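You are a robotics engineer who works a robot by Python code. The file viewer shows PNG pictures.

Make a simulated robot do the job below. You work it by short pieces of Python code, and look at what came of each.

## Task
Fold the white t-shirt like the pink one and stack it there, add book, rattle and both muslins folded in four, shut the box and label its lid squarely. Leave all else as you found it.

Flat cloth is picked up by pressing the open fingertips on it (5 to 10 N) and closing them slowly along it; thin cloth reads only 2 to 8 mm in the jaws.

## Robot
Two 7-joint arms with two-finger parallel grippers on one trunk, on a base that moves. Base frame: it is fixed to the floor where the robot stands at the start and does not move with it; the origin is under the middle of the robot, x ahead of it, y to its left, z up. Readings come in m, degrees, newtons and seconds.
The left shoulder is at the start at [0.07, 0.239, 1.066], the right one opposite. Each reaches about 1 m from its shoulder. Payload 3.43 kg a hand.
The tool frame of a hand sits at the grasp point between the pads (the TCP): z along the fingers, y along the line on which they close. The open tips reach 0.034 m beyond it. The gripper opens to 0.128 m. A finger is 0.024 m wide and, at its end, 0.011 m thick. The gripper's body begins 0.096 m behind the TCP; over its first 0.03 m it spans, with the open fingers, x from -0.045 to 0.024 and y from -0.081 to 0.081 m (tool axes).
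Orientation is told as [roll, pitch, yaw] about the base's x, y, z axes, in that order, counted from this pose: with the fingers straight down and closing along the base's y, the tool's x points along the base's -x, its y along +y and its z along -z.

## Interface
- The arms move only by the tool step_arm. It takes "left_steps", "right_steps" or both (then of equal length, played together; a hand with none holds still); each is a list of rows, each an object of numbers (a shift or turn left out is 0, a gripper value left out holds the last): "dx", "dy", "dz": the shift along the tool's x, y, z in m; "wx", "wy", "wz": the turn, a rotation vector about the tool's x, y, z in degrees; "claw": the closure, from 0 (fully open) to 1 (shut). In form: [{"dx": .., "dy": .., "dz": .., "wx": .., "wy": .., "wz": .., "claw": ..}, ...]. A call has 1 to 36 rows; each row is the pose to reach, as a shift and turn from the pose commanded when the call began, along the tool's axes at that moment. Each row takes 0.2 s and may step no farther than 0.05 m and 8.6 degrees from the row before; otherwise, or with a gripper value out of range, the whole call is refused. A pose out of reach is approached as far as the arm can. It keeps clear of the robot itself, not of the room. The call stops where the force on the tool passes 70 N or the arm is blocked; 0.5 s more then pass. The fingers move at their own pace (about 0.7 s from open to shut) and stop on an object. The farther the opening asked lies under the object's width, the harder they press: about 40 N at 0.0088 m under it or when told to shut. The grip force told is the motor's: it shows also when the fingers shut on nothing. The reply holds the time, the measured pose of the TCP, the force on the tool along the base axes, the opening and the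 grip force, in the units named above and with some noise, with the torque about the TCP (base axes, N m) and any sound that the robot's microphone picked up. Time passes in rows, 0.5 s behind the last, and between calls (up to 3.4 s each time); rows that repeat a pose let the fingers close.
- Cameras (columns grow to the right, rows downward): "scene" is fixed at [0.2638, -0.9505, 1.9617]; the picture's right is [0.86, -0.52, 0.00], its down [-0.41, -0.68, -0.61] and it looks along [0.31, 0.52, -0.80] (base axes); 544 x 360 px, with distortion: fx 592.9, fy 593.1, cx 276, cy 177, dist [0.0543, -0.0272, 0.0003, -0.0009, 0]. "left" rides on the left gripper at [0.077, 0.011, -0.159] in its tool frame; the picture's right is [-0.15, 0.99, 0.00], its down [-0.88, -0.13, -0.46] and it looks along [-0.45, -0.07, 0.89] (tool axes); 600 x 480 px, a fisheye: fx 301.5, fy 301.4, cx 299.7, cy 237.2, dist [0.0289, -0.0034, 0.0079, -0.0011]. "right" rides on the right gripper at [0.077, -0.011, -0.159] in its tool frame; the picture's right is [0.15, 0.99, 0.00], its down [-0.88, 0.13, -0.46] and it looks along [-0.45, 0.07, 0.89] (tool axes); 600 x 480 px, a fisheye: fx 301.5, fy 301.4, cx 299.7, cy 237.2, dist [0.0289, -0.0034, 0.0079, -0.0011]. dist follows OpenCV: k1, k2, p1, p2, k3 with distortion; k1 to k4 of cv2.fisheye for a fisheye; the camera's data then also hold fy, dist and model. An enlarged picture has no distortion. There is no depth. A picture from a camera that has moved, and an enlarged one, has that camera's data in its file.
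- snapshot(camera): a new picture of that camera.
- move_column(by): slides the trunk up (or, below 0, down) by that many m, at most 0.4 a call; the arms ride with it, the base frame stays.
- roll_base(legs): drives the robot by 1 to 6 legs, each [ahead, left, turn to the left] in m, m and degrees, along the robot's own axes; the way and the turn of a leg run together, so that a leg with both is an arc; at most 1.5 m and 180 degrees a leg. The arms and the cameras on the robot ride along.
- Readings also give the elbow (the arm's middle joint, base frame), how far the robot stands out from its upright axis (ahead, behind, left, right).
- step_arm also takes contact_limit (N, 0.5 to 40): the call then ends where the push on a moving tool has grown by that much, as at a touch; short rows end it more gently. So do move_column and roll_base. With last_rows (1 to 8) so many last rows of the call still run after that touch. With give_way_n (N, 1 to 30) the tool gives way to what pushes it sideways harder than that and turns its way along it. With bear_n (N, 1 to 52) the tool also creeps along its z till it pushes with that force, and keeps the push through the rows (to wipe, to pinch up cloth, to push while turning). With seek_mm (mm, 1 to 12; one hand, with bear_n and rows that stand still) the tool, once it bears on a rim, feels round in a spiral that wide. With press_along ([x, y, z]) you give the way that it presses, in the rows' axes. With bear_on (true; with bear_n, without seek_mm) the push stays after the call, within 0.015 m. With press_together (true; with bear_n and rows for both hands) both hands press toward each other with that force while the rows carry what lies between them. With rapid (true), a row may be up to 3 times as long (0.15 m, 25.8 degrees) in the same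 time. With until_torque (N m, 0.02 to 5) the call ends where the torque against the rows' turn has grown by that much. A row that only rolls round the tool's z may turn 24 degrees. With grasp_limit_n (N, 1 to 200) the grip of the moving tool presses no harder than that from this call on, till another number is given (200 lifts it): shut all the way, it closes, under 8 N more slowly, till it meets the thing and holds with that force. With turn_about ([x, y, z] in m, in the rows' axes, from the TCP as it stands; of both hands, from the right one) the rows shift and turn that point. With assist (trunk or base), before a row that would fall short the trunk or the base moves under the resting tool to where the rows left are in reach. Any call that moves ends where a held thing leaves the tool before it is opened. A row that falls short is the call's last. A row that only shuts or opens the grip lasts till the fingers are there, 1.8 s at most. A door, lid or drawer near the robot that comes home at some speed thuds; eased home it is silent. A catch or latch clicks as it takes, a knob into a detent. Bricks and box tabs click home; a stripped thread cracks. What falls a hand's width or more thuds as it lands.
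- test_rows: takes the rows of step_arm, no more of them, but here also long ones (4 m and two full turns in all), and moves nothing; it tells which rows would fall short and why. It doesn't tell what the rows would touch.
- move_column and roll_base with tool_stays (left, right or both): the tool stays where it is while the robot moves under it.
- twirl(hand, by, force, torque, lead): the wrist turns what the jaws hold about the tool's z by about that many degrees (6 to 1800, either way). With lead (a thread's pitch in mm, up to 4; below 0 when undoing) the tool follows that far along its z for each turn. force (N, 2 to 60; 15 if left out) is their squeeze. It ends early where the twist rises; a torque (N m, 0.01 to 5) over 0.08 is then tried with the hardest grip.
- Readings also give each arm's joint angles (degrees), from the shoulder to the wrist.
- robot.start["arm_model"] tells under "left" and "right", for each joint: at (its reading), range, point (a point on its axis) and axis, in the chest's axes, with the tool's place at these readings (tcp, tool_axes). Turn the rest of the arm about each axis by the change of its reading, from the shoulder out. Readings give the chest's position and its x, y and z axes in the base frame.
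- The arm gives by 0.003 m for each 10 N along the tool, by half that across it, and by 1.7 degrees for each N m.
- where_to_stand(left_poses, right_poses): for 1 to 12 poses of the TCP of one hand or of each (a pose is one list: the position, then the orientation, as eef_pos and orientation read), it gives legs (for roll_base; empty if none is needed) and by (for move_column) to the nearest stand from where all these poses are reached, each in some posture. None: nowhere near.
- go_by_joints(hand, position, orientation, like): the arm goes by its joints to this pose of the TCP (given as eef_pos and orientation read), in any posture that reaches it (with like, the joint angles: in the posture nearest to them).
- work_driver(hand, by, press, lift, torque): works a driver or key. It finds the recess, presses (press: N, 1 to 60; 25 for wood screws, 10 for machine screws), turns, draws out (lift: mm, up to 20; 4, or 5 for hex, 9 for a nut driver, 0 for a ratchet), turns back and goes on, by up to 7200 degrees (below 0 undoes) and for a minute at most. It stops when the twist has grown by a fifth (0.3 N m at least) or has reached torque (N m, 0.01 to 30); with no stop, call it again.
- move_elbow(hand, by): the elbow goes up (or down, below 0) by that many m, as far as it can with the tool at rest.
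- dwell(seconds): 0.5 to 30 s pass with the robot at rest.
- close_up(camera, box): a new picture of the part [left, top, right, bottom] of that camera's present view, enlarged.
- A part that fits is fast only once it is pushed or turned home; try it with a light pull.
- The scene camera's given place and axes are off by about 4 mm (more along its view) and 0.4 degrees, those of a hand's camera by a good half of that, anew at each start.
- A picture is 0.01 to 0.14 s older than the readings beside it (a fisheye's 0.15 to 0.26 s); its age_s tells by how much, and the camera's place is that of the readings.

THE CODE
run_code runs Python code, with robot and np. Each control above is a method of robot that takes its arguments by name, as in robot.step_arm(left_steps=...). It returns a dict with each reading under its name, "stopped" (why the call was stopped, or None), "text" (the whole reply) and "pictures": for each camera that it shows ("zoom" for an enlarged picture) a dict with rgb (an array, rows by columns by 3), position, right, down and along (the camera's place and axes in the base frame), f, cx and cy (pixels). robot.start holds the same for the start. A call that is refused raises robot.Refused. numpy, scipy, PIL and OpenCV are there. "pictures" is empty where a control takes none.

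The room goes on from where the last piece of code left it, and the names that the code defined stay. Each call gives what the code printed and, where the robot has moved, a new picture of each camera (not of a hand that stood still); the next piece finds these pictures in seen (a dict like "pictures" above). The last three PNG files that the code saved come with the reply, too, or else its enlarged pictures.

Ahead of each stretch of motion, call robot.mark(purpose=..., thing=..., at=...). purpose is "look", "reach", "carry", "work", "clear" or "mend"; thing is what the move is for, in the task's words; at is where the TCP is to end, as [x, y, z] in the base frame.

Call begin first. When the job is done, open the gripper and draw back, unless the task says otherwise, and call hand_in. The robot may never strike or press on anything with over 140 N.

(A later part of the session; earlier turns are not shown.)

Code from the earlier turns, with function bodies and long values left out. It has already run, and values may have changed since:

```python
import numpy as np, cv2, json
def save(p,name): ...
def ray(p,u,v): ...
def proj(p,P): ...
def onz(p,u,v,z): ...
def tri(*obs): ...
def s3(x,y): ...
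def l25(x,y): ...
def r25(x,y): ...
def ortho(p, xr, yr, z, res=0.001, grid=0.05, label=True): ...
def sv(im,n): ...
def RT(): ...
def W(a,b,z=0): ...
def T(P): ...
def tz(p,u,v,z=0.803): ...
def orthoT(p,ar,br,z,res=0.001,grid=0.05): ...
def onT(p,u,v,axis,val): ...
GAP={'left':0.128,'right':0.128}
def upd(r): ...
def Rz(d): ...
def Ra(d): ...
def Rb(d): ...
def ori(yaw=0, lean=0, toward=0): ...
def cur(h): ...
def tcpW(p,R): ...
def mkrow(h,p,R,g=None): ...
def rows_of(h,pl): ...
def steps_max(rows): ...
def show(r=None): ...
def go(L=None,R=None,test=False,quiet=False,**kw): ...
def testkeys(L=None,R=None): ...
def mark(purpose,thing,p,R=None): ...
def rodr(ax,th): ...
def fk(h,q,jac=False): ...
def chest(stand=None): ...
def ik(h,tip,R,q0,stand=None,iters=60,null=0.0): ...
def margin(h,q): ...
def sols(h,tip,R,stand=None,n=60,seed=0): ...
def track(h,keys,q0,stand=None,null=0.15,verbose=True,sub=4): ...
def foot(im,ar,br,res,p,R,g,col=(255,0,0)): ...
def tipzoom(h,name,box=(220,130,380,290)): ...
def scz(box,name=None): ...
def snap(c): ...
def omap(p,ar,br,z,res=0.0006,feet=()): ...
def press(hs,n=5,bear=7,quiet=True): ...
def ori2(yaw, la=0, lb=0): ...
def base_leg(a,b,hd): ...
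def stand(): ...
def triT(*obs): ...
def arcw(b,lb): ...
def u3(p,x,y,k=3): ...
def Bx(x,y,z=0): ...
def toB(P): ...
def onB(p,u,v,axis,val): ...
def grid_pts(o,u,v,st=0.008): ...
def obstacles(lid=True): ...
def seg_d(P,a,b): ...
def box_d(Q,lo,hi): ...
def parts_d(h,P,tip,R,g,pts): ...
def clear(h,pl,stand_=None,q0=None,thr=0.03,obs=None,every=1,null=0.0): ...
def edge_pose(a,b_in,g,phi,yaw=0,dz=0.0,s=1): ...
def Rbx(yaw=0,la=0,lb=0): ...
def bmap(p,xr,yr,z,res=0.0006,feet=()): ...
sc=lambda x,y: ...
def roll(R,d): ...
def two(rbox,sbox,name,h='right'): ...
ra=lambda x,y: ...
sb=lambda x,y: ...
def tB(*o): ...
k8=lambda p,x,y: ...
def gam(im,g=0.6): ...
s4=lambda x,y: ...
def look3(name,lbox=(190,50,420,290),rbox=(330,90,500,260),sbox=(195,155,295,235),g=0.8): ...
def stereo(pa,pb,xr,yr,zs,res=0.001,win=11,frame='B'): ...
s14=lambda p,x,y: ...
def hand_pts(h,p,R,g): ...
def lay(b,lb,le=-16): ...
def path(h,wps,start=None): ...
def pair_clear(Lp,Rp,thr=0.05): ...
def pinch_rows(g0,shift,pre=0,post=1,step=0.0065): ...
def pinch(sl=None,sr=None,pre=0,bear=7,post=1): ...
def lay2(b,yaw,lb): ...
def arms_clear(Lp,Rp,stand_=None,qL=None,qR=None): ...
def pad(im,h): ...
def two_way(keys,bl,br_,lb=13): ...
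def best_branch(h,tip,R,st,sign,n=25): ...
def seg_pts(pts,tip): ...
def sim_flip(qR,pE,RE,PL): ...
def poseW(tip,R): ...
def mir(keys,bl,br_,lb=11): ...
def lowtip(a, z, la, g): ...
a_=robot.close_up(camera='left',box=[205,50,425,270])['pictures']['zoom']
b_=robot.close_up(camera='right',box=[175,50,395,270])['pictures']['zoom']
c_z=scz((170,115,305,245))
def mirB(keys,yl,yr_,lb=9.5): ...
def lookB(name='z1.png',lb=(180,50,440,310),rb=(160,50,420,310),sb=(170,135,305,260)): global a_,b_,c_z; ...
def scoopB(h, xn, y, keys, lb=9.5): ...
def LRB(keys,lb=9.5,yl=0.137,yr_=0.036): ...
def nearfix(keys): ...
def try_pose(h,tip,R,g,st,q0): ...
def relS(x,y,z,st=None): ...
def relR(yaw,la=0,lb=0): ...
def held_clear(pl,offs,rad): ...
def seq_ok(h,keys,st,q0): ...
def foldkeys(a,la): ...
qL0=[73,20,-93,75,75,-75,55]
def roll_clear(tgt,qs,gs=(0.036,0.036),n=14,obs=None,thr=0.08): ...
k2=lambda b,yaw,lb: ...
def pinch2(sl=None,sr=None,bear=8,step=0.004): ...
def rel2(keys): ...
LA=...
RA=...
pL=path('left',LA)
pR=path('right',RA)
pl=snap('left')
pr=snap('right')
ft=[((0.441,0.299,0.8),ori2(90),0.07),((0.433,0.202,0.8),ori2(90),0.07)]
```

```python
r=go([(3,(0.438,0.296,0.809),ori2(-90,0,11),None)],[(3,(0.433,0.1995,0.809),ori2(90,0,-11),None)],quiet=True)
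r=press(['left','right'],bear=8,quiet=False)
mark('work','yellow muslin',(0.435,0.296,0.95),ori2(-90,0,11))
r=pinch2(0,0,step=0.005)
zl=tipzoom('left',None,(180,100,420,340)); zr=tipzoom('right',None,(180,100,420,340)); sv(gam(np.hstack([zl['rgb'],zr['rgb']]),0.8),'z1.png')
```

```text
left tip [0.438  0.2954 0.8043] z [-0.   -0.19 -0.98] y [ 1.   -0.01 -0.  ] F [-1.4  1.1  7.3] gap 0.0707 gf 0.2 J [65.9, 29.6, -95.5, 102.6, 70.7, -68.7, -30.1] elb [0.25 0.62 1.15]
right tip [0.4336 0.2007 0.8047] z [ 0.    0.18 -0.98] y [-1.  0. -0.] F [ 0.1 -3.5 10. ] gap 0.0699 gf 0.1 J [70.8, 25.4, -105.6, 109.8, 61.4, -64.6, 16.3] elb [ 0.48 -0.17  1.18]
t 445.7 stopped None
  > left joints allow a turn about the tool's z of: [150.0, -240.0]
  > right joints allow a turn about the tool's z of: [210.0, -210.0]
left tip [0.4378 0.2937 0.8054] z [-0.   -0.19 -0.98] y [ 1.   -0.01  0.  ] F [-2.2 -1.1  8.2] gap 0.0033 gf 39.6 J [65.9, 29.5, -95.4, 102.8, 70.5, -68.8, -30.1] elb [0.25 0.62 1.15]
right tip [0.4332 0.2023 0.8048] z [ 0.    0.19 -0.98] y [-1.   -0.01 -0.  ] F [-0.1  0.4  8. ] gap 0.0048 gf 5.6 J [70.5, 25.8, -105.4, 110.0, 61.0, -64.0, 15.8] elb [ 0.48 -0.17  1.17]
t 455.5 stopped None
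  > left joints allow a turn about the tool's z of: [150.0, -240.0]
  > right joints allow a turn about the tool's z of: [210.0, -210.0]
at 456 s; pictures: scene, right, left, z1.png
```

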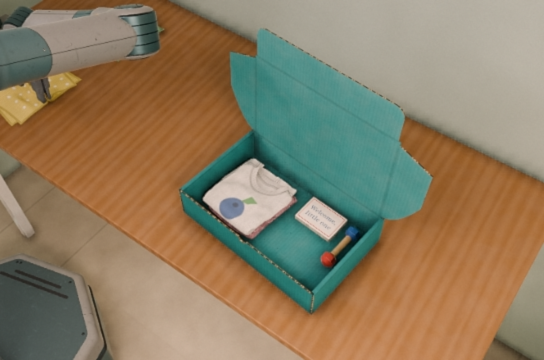

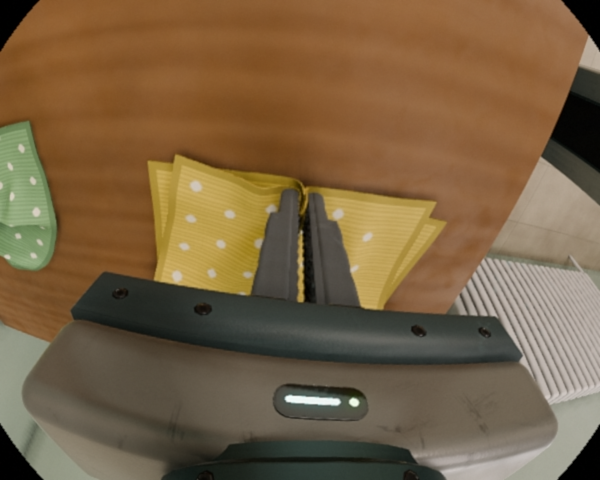

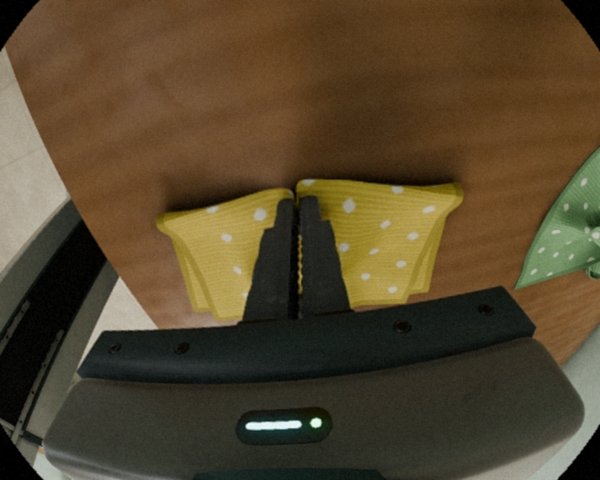

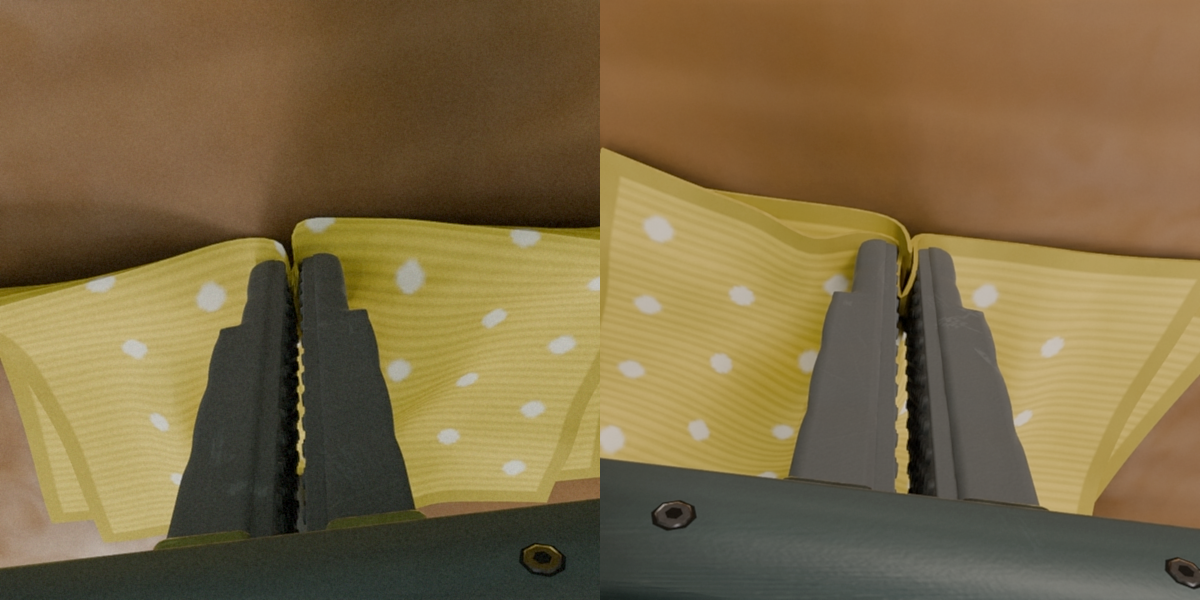

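```python
GAP['left']=GAP['right']=0.0001
mark('carry','yellow muslin',Bx(-0.065,-0.01,0.83),Rbx(-90,-18,11))
Lw=[(4,(0.437,0.294,0.86),ori2(-90,0,11),0.0),(6,(0.434,0.27,0.975),ori2(-90,0,11),None)]
Rw=[(4,(0.434,0.201,0.86),ori2(90,0,-11),0.0),(6,(0.434,0.176,0.975),ori2(90,0,-11),None)]
r=go(Lw,Rw)
lookB(lb=(180,70,420,310),rb=(180,70,420,310),sb=(0,0,140,130))
```

```text
left tip [0.4347 0.2705 0.9718] z [-0.   -0.19 -0.98] y [ 1.    0.01 -0.  ] F [-0.8 -2.7  0.8] gap 0.0033 gf 39.9 J [78.8, 29.4, -88.0, 114.2, 83.2, -80.5, -20.1] elb [0.28 0.63 1.24]
right tip [0.4343 0.1761 0.9714] z [ 0.    0.19 -0.98] y [-1.    0.01  0.  ] F [-0.2  1.7 -0.4] gap 0.0048 gf 4.8 J [84.9, 31.5, -97.1, 123.7, 77.2, -74.1, 18.7] elb [ 0.5  -0.2   1.28]
t 458.0 stopped None
  > left joints allow a turn about the tool's z of: [150.0, -190.0]
  > right joints allow a turn about the tool's z of: [160.0, -190.0]
at 459 s; pictures: scene, right, left, z1.png
```

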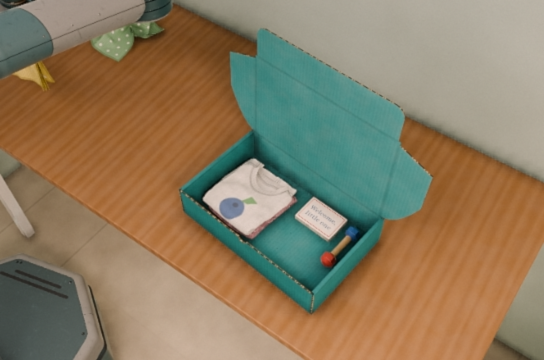

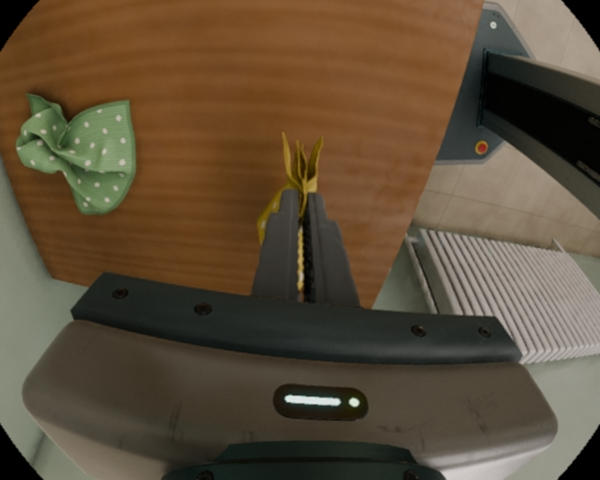

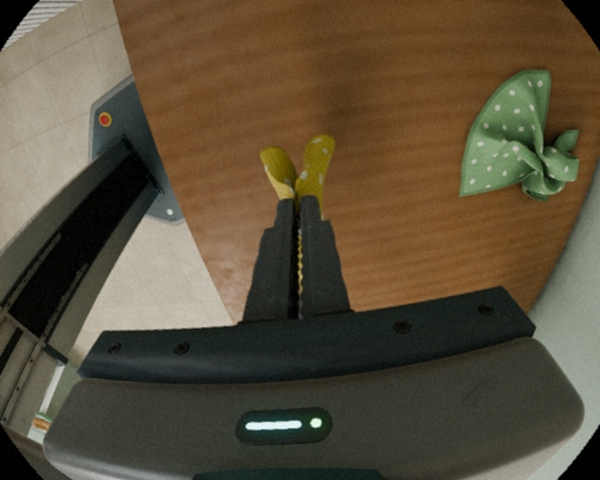

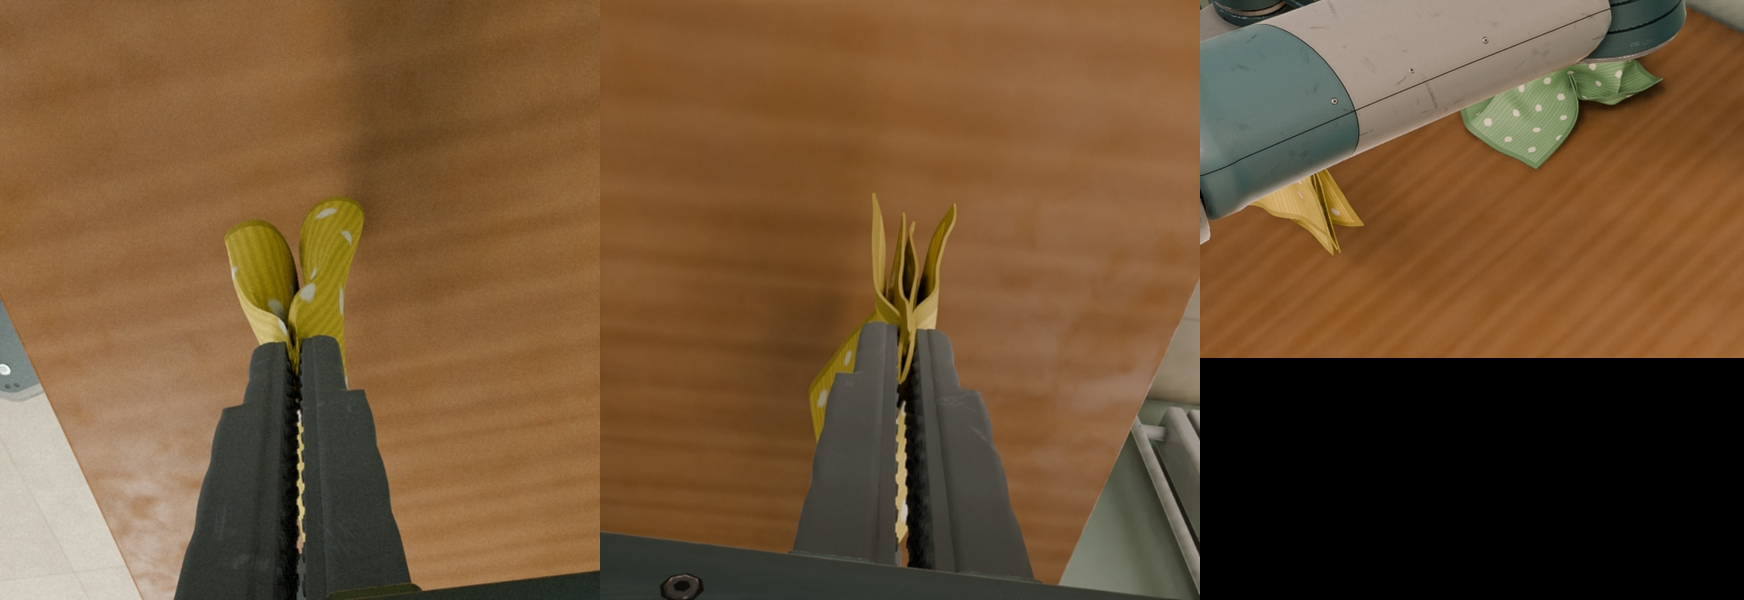

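```python
gL=robot.close_up(camera='left',box=[445,60,595,210])['pictures']['zoom']; gR=robot.close_up(camera='right',box=[5,80,150,225])['pictures']['zoom']
sv(np.hstack([gL['rgb'],gR['rgb']]),'z2.png')
def pairS(n,x,y,z,la=0,sep=0.092,lb=11,g=None):
    return (n,relS(x,y+sep/2,z),relR(-90,la,lb),g),(n,relS(x,y-sep/2,z),relR(90,la,-lb),g)
l_,r_=pairS(7,0.54,-0.04,1.04,-3)
pL=path('left',[l_]); pR=path('right',[r_]); qL=clear('left',pL,thr=0.06); qR=clear('right',pR); arms_clear(pL,pR)
tg=Bx(-0.62,-0.02,0); print(tg); roll_clear((tg[0],tg[1],-5.4),(qL,qR),gs=(0.005,0.005))
```

```text
left ikerr 0.0 margin(deg,joint,row) (31, 4, 2) qend [ 84.  26. -85. 112.  84. -84.  -4.] elb [0.31 0.61 1.28] | {}
right ikerr 0.0 margin(deg,joint,row) (22, 4, 1) qend [ 91.  35. -94. 116.  89. -76. -10.] elb [ 0.5  -0.23  1.32] | {}
arm-arm (0.013, 'Lhand', 'block', 3)
[-0.13980193 -0.50828451  0.        ]
roll {}
at 461 s; pictures: z2.png
```

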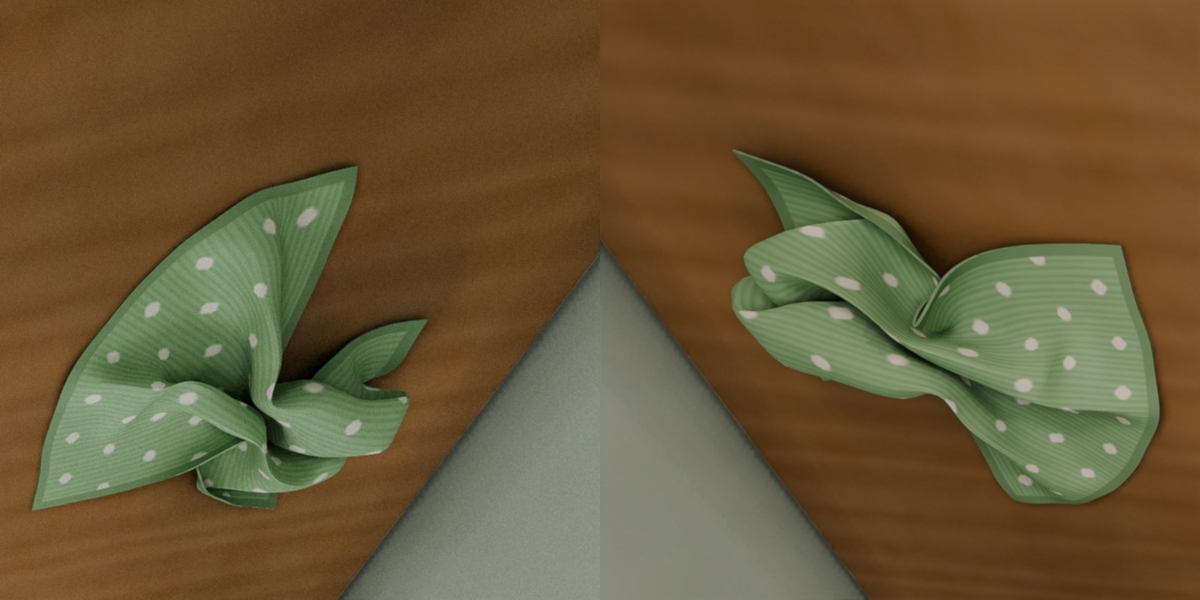

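```python
r=go([l_],[r_],quiet=True)
r=upd(robot.roll_base(legs=[base_leg(tg[0],tg[1],-5.4)])); show(r); print(stand()); print(toB(cur('left')[0]),toB(cur('right')[0]))
pl=snap('left'); pr=snap('right'); xr,yr=(-0.14,0.14),(-0.21,0.07)
sv(np.hstack([bmap(pl,xr,yr,0.819,0.0004),bmap(pr,xr,yr,0.819,0.0004)]),'o1.png')
lookB(lb=(180,70,420,310),rb=(180,70,420,310),sb=(210,120,380,300))
```

```text
left tip [ 0.3931 -0.5491  1.0396] z [ 0.03 -0.2  -0.98] y [ 0.99 -0.1   0.05] F [-1.3 -0.5  0.3] gap 0.0033 gf 40.1 J [84.0, 26.2, -84.2, 112.9, 83.7, -83.7, -3.7] elb [ 0.36 -0.16  1.28]
right tip [ 0.3846 -0.6414  1.0398] z [ 0.07  0.18 -0.98] y [-0.99  0.1  -0.05] F [-0.7 -0.1 -0.3] gap 0.0048 gf 4.9 J [91.5, 34.6, -93.6, 116.0, 88.4, -75.9, -8.9] elb [ 0.24 -1.01  1.32]
t 467.3 stopped None
(array([-0.144, -0.505]), -6.2, 1.3175)
[-0.08560324 -0.01081107  1.03957351] [-0.085425   -0.10349664  1.03983695]
at 468 s; pictures: scene, right, left, o1.png, z1.png
```

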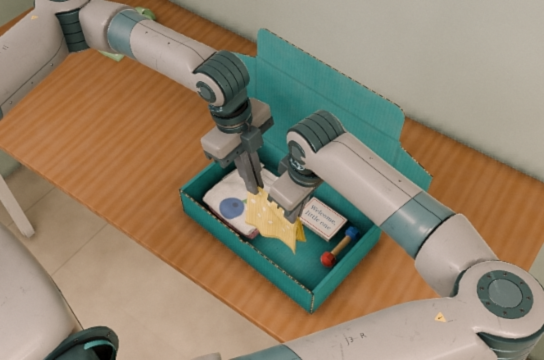

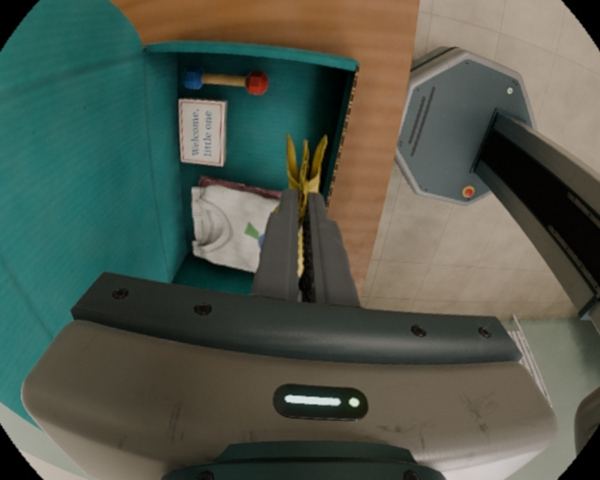

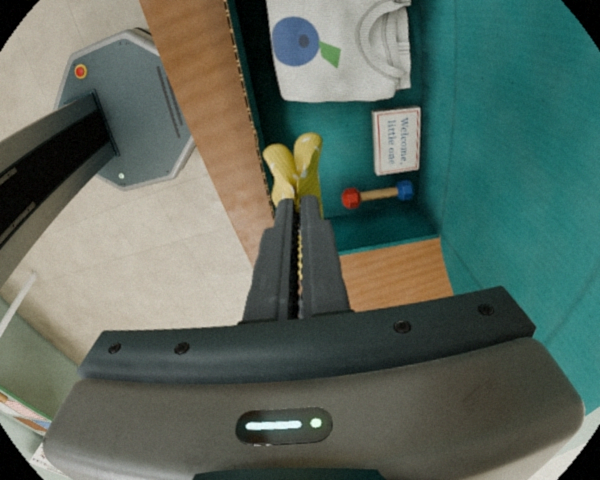

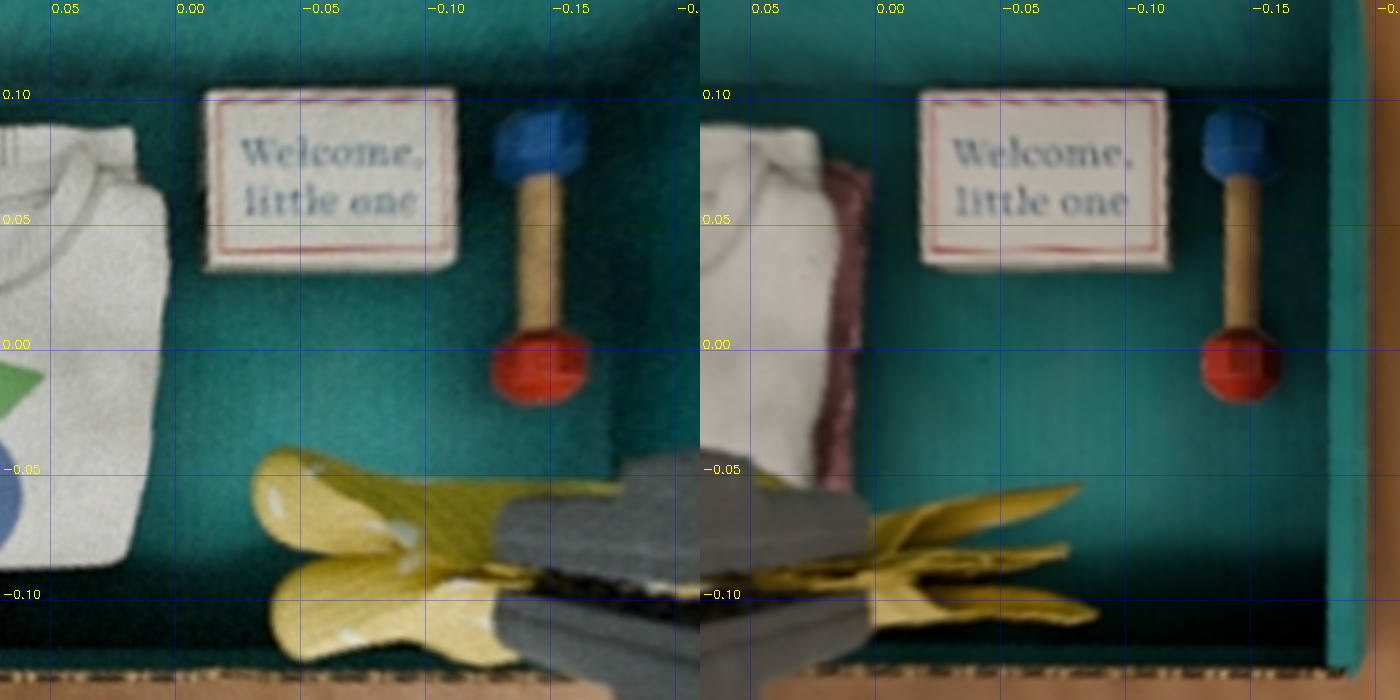

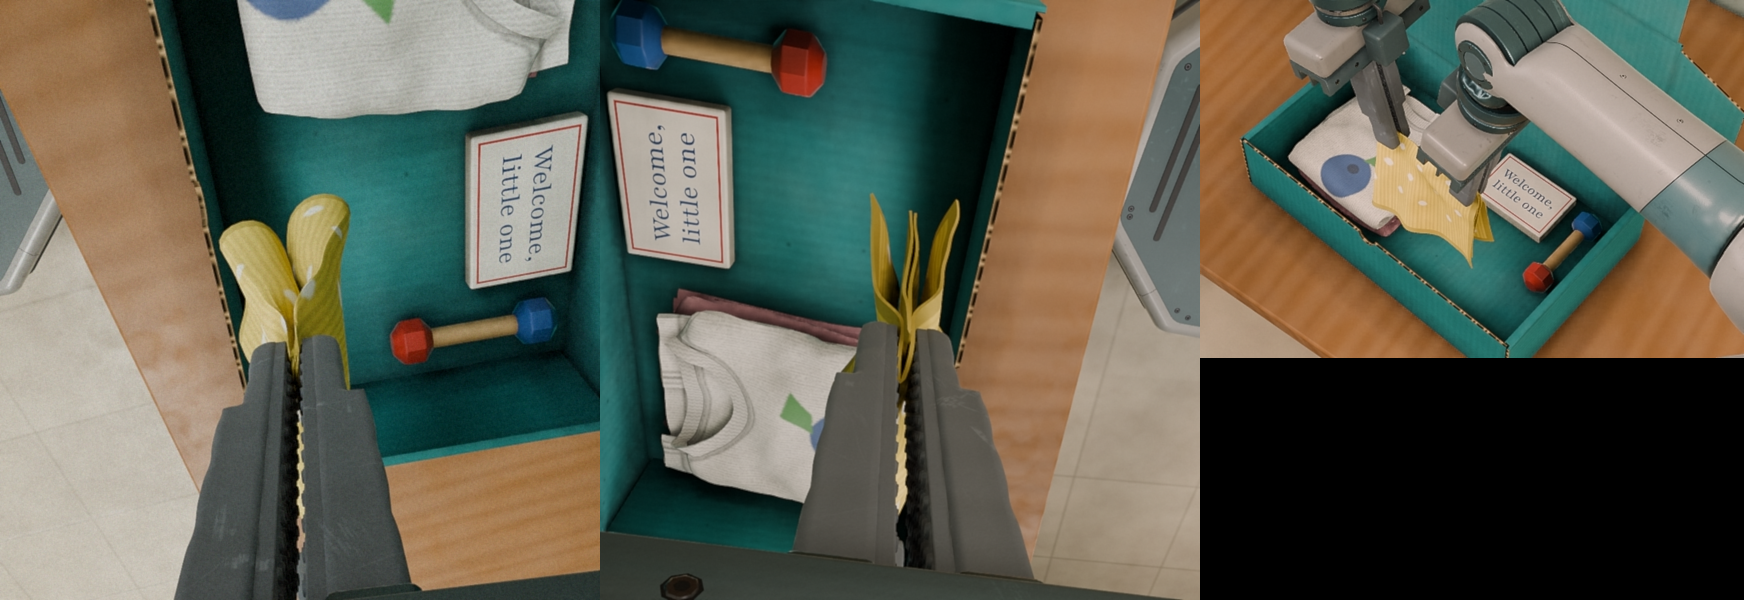

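```python
print('near outer',tB((b_,358,200),(c_z,271,268)),'inner',tB((b_,312,212),(c_z,292,241)))
print('L tube',onB(a_,228,235,1,0.0),onB(a_,340,200,1,0.0))
keys=[(6,0.035,1.005,-17,None),(3,0.079,0.968,-25,None),(3,0.073,0.932,-25,None),(2,0.055,0.917,-24,None),(2,0.025,0.911,-22,None),(2,-0.003,0.893,-20,None),(3,-0.04,0.86,-17,None),(3,-0.068,0.832,-14,None)]
Lw,Rw=mirB(keys,-0.0115,-0.1035,lb=11)
pL=path('left',Lw); pR=path('right',Rw); clear('left',pL,thr=0.04); clear('right',pR,thr=0.04); arms_clear(pL,pR); go(Lw,Rw,test=True)
```

```text
near outer (array([-0.1  , -0.126,  0.941]), [0.0002, 0.0002]) inner (array([-0.082, -0.134,  0.981]), [0.0019, 0.0019])
L tube [-0.1066  0.      0.9425] [-0.0551  0.      0.9242]
left ikerr 0.0002 margin(deg,joint,row) (32, 6, 1) qend [ 66.  25. -96. 107.  50. -70.  -2.] elb [ 0.33 -0.16  1.15] | {'walls-fing': (0.018, 24), 'lid-body': (0.032, 9), 'lid-fing': (0.031, 9)}
right ikerr 0.0002 margin(deg,joint,row) (30, 4, 1) qend [  72.   33. -103.  111.   53.  -62.   -4.] elb [ 0.23 -0.99  1.19] | {'walls-fing': (0.018, 24), 'lid-body': (0.032, 9), 'lid-fing': (0.031, 9)}
arm-arm (0.013, 'Lhand', 'block', 1)
{'left_steps': (24, (np.float64(0.022), np.float64(2.67))), 'right_steps': (24, (np.float64(0.022), np.float64(2.67)))}
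every row is in reach
at 468 s; pictures: scene
```

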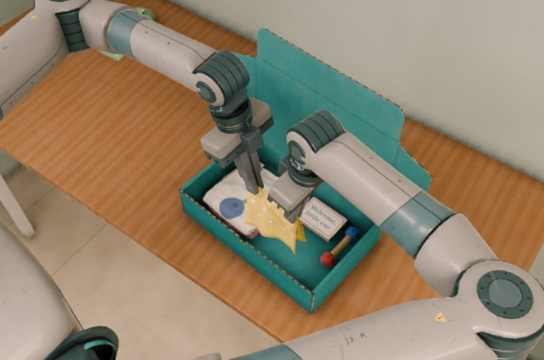

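```python
keys=[(6,0.035,1.005,-17,None),(3,0.079,0.966,-25,None),(3,0.073,0.929,-25,None),(2,0.055,0.913,-24,None),(2,0.025,0.907,-22,None),(2,-0.003,0.890,-20,None),(3,-0.04,0.859,-17,None),(3,-0.066,0.832,-14,None)]
Lw,Rw=mirB(keys,-0.0115,-0.1035,lb=11)
r=go(Lw,Rw)
lookB(lb=(220,70,460,310),rb=(140,70,380,310),sb=(230,160,370,290))
```

```text
left tip [ 0.4124 -0.5516  0.832 ] z [ 0.23 -0.21 -0.95] y [ 0.97 -0.09  0.25] F [-0.7 -0.6 -0.2] gap 0.0033 gf 40.5 J [65.5, 25.2, -95.2, 108.0, 49.5, -70.9, -1.7] elb [ 0.33 -0.16  1.15]
right tip [ 0.4043 -0.6429  0.8322] z [ 0.26  0.17 -0.95] y [-0.97  0.09 -0.24] F [ 0.1 -0.5  0. ] gap 0.0048 gf 5.6 J [71.3, 33.1, -102.6, 111.1, 52.3, -62.8, -4.0] elb [ 0.23 -0.99  1.19]
t 473.1 stopped None
  > left joints allow a turn about the tool's z of: [210.0, -240.0]
  > right joints allow a turn about the tool's z of: [250.0, -200.0]
at 473 s; pictures: scene, right, left, z1.png
```

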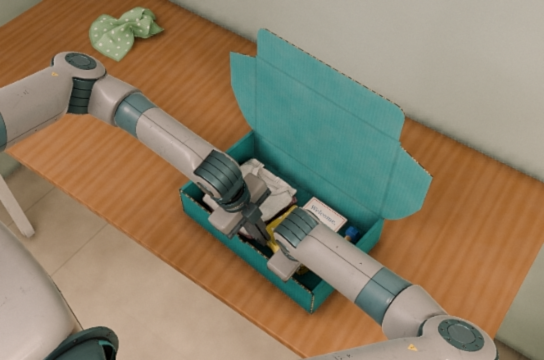

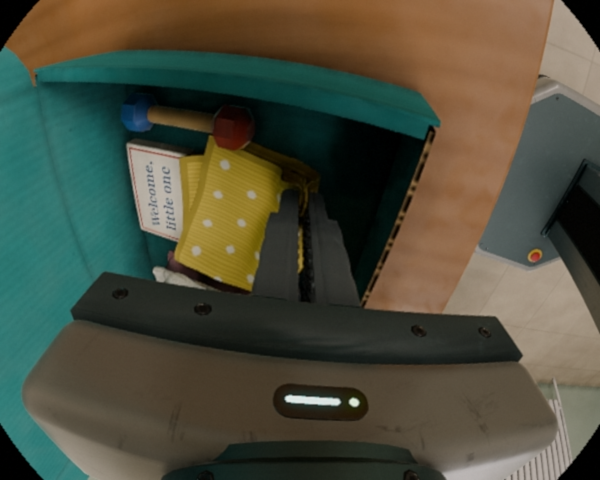

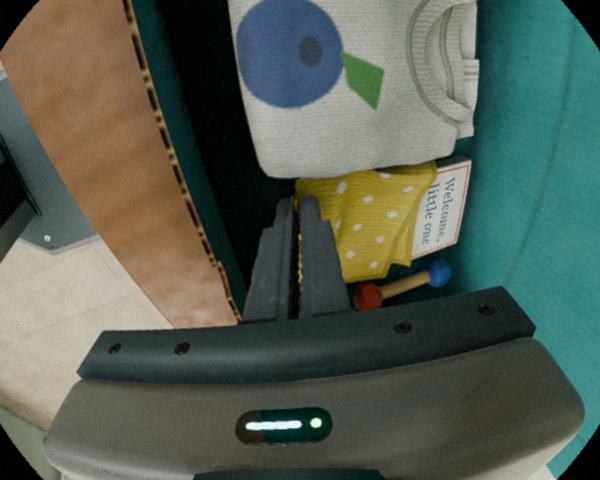

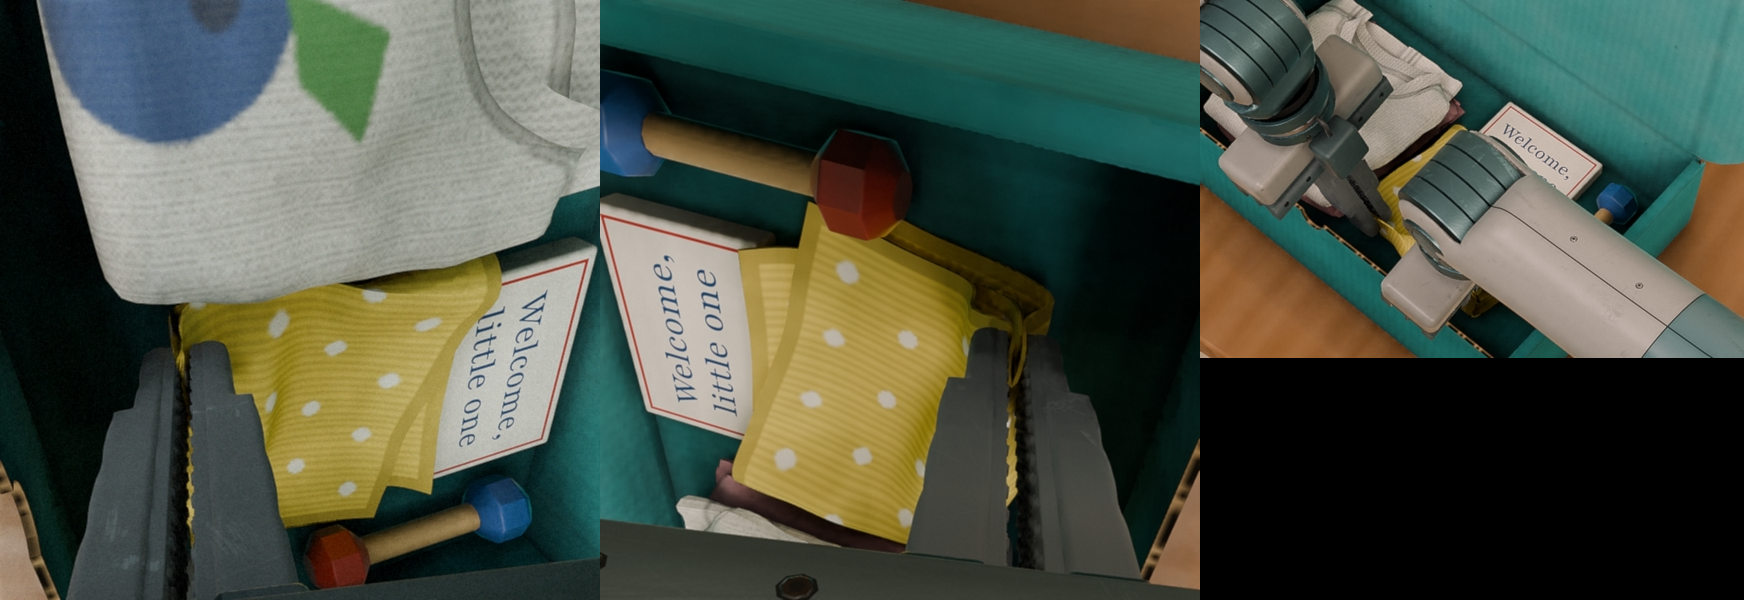

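```python
mark('clear','yellow muslin',Bx(-0.06,-0.011,0.93),Rbx(-90,-8,11))
keys=[(2,-0.068,0.836,-12,0.018),(3,-0.074,0.868,-10,0.022),(4,-0.055,0.935,-6,0.03)]
Lw,Rw=mirB(keys,-0.0115,-0.1045,lb=11)
pL=path('left',Lw); pR=path('right',Rw); clear('left',pL,thr=0.02); clear('right',pR,thr=0.02)
r=go(Lw,Rw)
pl=snap('left'); pr=snap('right')
sv(gam(np.hstack([bmap(pl,xr,yr,0.812,0.0004),bmap(pr,xr,yr,0.812,0.0004)]),0.75),'o1.png')
lookB(lb=(220,70,460,310),rb=(140,50,380,290),sb=(230,160,370,290))
```

```text
left ikerr 0.0 margin(deg,joint,row) (35, 4, 5) qend [ 75.  25. -89. 106.  71. -77.  -8.] elb [ 0.35 -0.16  1.21] | {'walls-fing': (0.011, 4)}
right ikerr 0.0 margin(deg,joint,row) (32, 4, 6) qend [ 82.  34. -98. 110.  76. -69. -13.] elb [ 0.25 -1.    1.26] | {'walls-fing': (0.011, 4)}
left tip [ 0.4246 -0.5523  0.9349] z [ 0.08 -0.2  -0.98] y [ 0.99 -0.1   0.1 ] F [-1.3  0.2  0.1] gap 0.0303 gf 0.1 J [75.2, 25.3, -88.8, 106.5, 71.4, -77.1, -8.4] elb [ 0.35 -0.16  1.22]
right tip [ 0.415  -0.6447  0.935 ] z [ 0.12  0.18 -0.98] y [-0.99  0.09 -0.1 ] F [-0.4 -1.2  0.6] gap 0.0307 gf 0.1 J [81.7, 33.4, -97.6, 110.0, 75.6, -69.0, -12.4] elb [ 0.24 -1.    1.26]
t 475.7 stopped None
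  > left joints allow a turn about the tool's z of: [170.0, -200.0]
  > right joints allow a turn about the tool's z of: [190.0, -160.0]
at 476 s; pictures: scene, right, left, o1.png, z1.png
```

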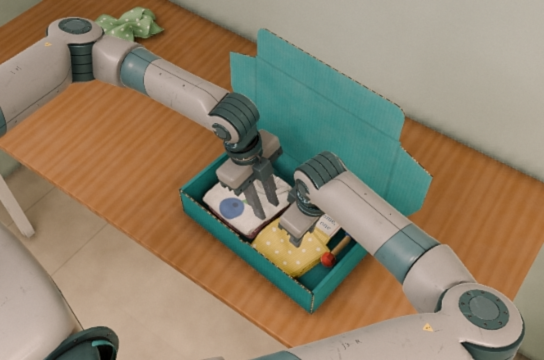

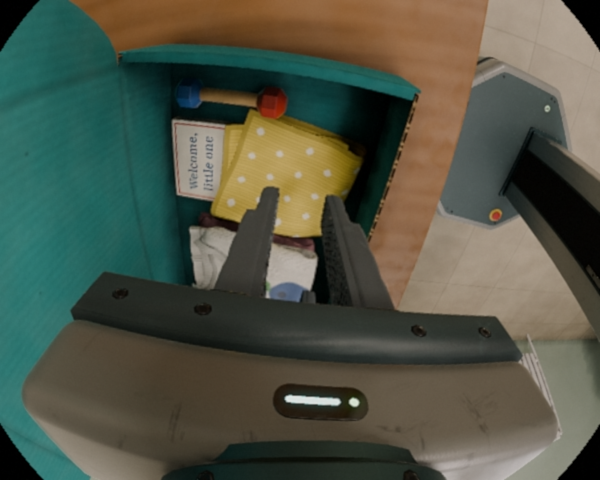

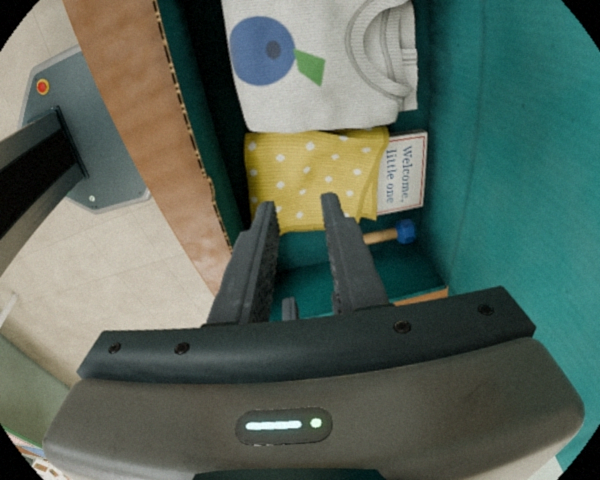

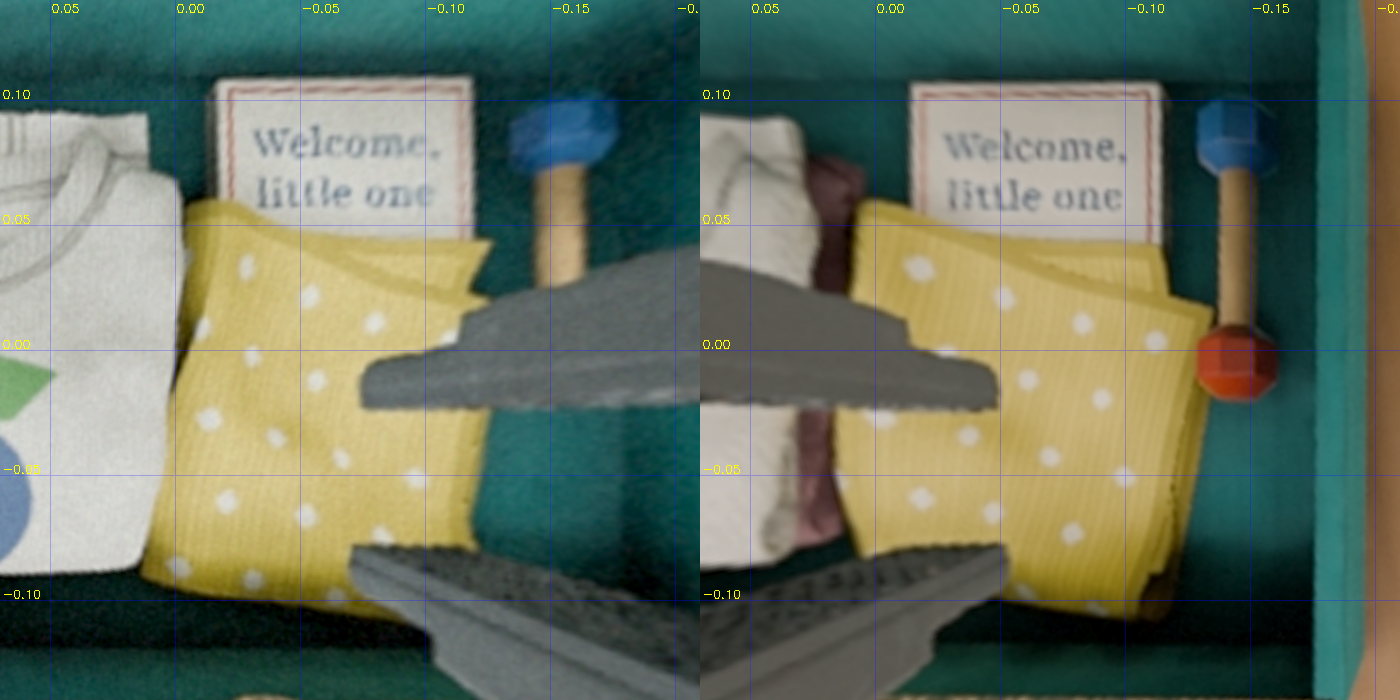

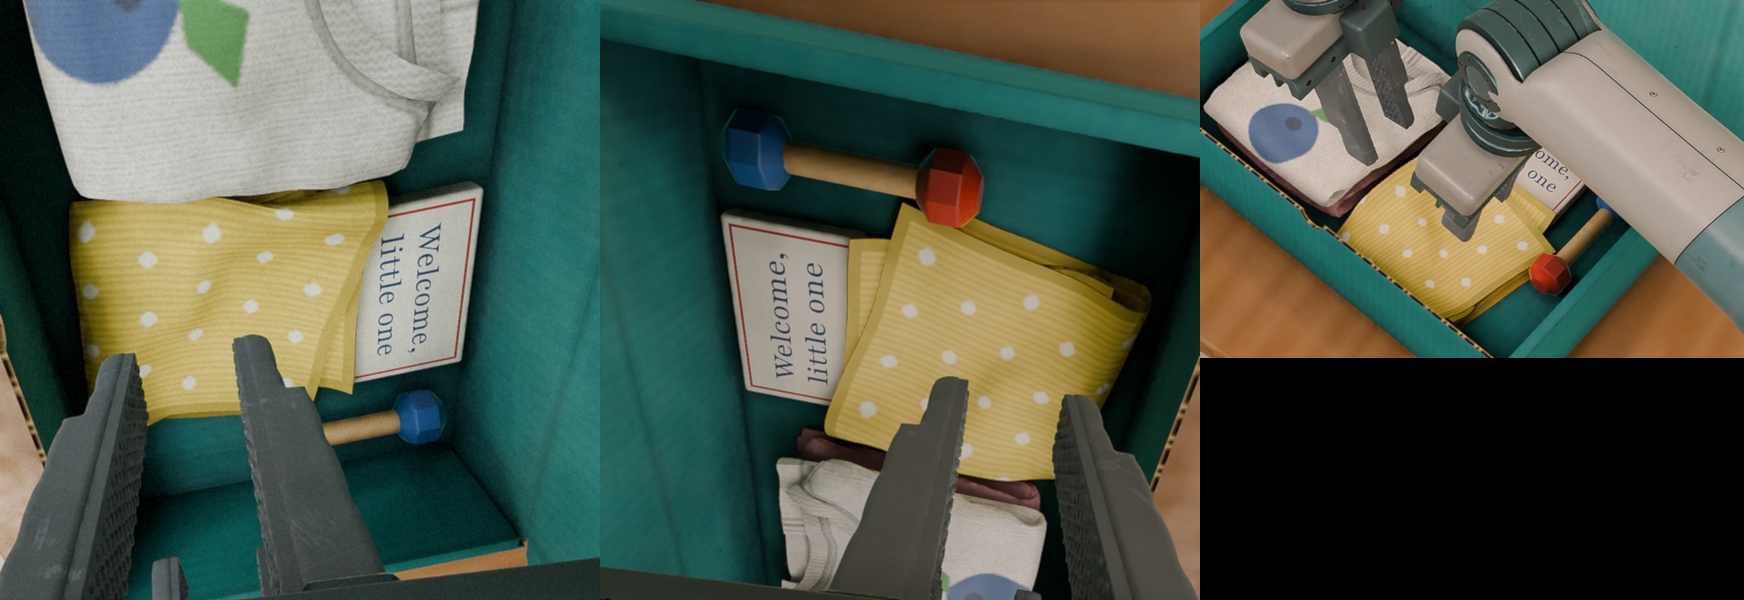

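```python
zg=scz((80,0,170,70))
ar,br=(0.62,0.94),(0.10,0.42)
sv(np.hstack([omap(gL,ar,br,0.803,0.0005),omap(gR,ar,br,0.803,0.0005),omap(zg,ar,br,0.803,0.0005)]),'o1.png')
print('C1',triT((gL,33,510),(gR,521,245)),'C2',triT((gL,357,167),(gR,418,500)))
```

```text
C1 (array([0.6576, 0.1518, 0.8008]), [0.002, 0.002]) C2 (array([0.7832, 0.3417, 0.7998]), [0.0027, 0.0027])
at 476 s; pictures: o1.png
```

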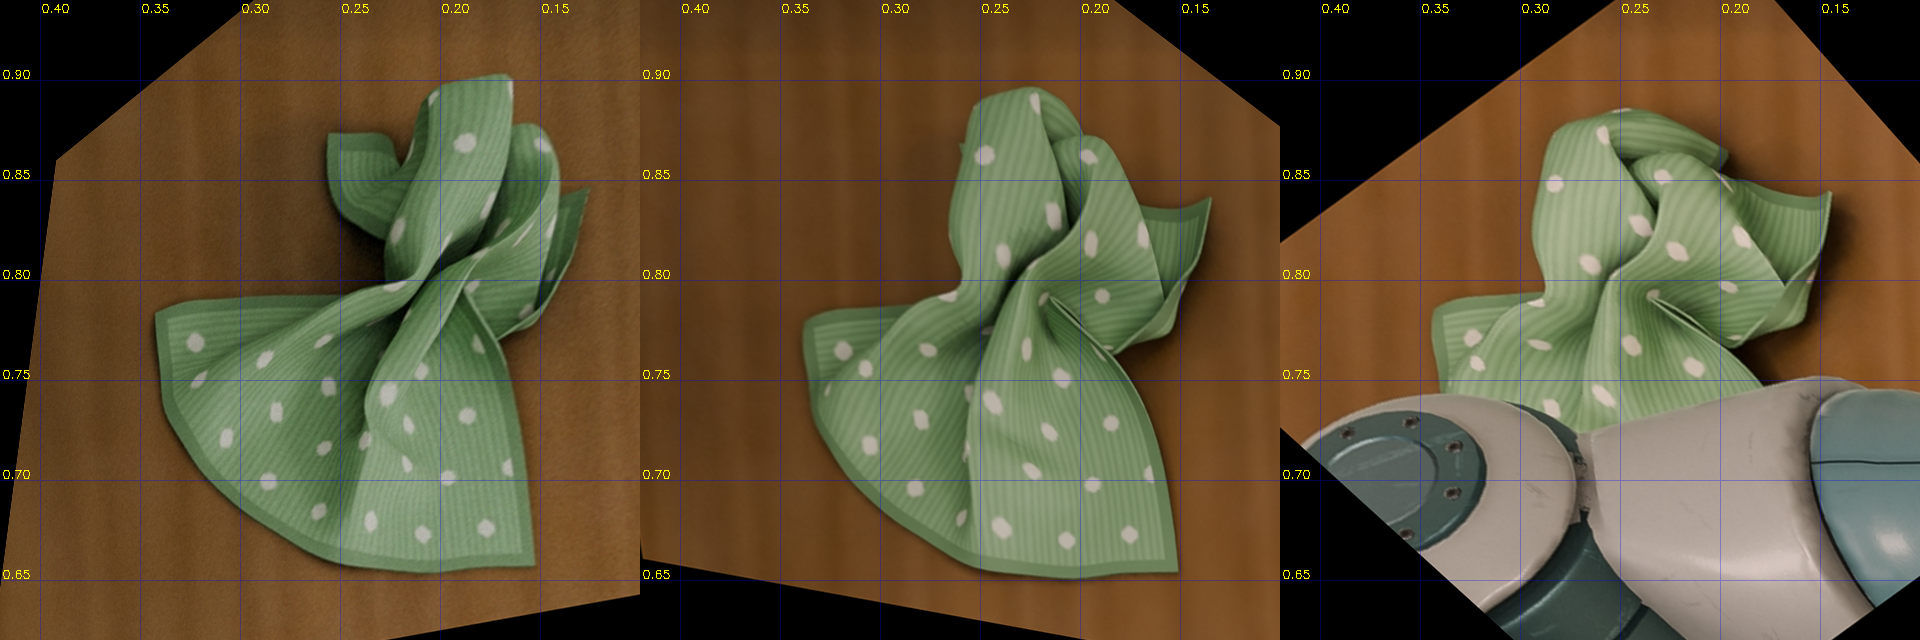

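```python
KL=[((0.772,0.312,0.802),ori2(0,-3,0)),((0.72,0.28,1.08),ori2(0,-3,0)),((0.66,0.24,1.03),ori2(0,0,0)),((0.66,0.10,0.89),ori2(0,0,-8)),((0.66,0.17,0.803),ori2(0,0,0)),((0.54,0.22,0.803),ori2(-90,0,11)),((0.54,0.15,1.04),ori2(-90,0,11))]
KR=[((0.698,0.175,0.802),ori2(90,0,0)),((0.54,0.16,1.08),ori2(40,0,0)),((0.42,0.24,1.03),ori2(0,-3,0)),((0.42,0.10,0.89),ori2(0,-3,-8)),((0.42,0.17,0.803),ori2(0,0,0)),((0.54,0.125,0.803),ori2(90,0,-11)),((0.54,0.055,1.04),ori2(90,0,-11))]
def dense(K,n=8):
    return path('left',[(n,p,R,0.05) for p,R in K[1:]],start=(np.array(K[0][0]),K[0][1],0.05))
for st in [(0.03,0.05,8,1.314),(0.05,0.05,12,1.314),(0.06,0.08,5,1.314),(0.04,0.08,10,1.27)]:
    print(st)
    qa,_,_=ik('left',*KL[0],qL0,st,iters=100); qb,_,_=ik('right',*KR[0],[75,15,-100,70,80,-70,-20],st,iters=100)
    clear('left',dense(KL),st,qa,thr=0.05,every=4); clear('right',dense(KR),st,qb,thr=0.05,every=4); arms_clear(dense(KL),dense(KR),st,qa,qb)
```

```text
(0.03, 0.05, 8, 1.314)
left ikerr 0.0002 margin(deg,joint,row) (23, 6, 12) qend [ 93.  27. -95. 112.  94. -75. -14.] elb [0.43 0.52 1.33] | {}
right ikerr 0.0 margin(deg,joint,row) (15, 4, 23) qend [ 109.   30. -116.  120.   96.  -57.    3.] elb [ 0.52 -0.31  1.43] | {}
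arm-arm (-0.019, 'Lhand', 'block', 37)
(0.05, 0.05, 12, 1.314)
left ikerr 0.0002 margin(deg,joint,row) (21, 2, 24) qend [ 93.  23. -96. 112.  94. -74. -13.] elb [0.43 0.52 1.33] | {}
right ikerr 0.0 margin(deg,joint,row) (10, 4, 23) qend [ 113.   33. -122.  126.   94.  -53.    9.] elb [ 0.55 -0.3   1.45] | {}
arm-arm (-0.019, 'Lhand', 'block', 37)
(0.06, 0.08, 5, 1.314)
left ikerr 0.0001 margin(deg,joint,row) (22, 6, 9) qend [ 95.  28. -98. 119.  92. -72.  -5.] elb [0.48 0.53 1.34] | {}
right ikerr 0.0 margin(deg,joint,row) (10, 4, 23) qend [ 113.   29. -120.  124.   96.  -53.    4.] elb [ 0.53 -0.3   1.45] | {}
arm-arm (-0.019, 'Lhand', 'block', 37)
(0.04, 0.08, 10, 1.27)
left ikerr 0.0002 margin(deg,joint,row) (19, 6, 10) qend [ 96.  22. -92. 111.  97. -78. -11.] elb [0.44 0.53 1.31] | {}
right ikerr 0.0 margin(deg,joint,row) (7, 4, 24) qend [ 116.   37. -117.  125.  101.  -59.    1.] elb [ 0.51 -0.31  1.42] | {}
arm-arm (-0.019, 'Lhand', 'block', 37)
at 476 s; pictures: none, as the robot has not moved
```

```python
Lw=[(10,relS(0.52,0.13,0.97),relR(-12,-3,0),0.046)]
Rw=[(10,relS(0.49,-0.11,0.96),relR(82,-3,-3),0.056)]
pL=path('left',Lw); pR=path('right',Rw); qL=clear('left',pL,thr=0.05); qR=clear('right',pR,thr=0.05); arms_clear(pL,pR); print(steps_max(rows_of('left',pL)))
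roll_clear((0.02,0.05,8),(qL,qR),gs=(0.046,0.056),thr=0.07)
```

```text
left ikerr 0.0 margin(deg,joint,row) (20, 6, 10) qend [ 73.  35. -82. 118.  74. -95.  69.] elb [ 0.33 -0.1   1.22] | {}
right ikerr 0.0001 margin(deg,joint,row) (21, 4, 10) qend [ 85.  35. -99. 123.  77. -79.   8.] elb [ 0.24 -1.01  1.28] | {}
arm-arm (0.018, 'Lhand', 'block', 1)
(np.float64(0.0151), np.float64(7.83))
roll {}
at 476 s; pictures: none, as the robot has not moved
```

```python
mark('reach','green muslin',(0.772,0.312,0.803))
r=go(Lw,Rw,quiet=True)
r=upd(robot.roll_base(legs=[base_leg(0.02,0.05,8)])); print(stand())
LA=[(6,(0.71,0.31,0.91),ori2(0,-3,0),0.046),(4,(0.770,0.312,0.85),ori2(0,-3,0),0.046)]
RA=[(6,(0.64,0.10,0.905),ori2(90,0,-4),0.056),(4,(0.697,0.172,0.85),ori2(90,0,-3),0.056)]
pL=path('left',LA); pR=path('right',RA); clear('left',pL,thr=0.05); clear('right',pR,thr=0.05); arms_clear(pL,pR); go(LA,RA,test=True)
```

```text
(array([0.016, 0.045]), 8.3, 1.3183)
left ikerr 0.0 margin(deg,joint,row) (22, 6, 1) qend [ 72.  14. -83.  46.  74. -77.  25.] elb [0.44 0.42 1.19] | {}
right ikerr 0.0 margin(deg,joint,row) (25, 4, 1) qend [ 76.   5. -98.  60.  84. -72. -25.] elb [ 0.53 -0.12  1.21] | {}
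arm-arm (0.014, 'Lhand', 'block', 10)
{'left_steps': (10, (np.float64(0.041), np.float64(0.7))), 'right_steps': (10, (np.float64(0.0311), np.float64(0.43)))}
every row is in reach
at 482 s; pictures: scene, right, left
```

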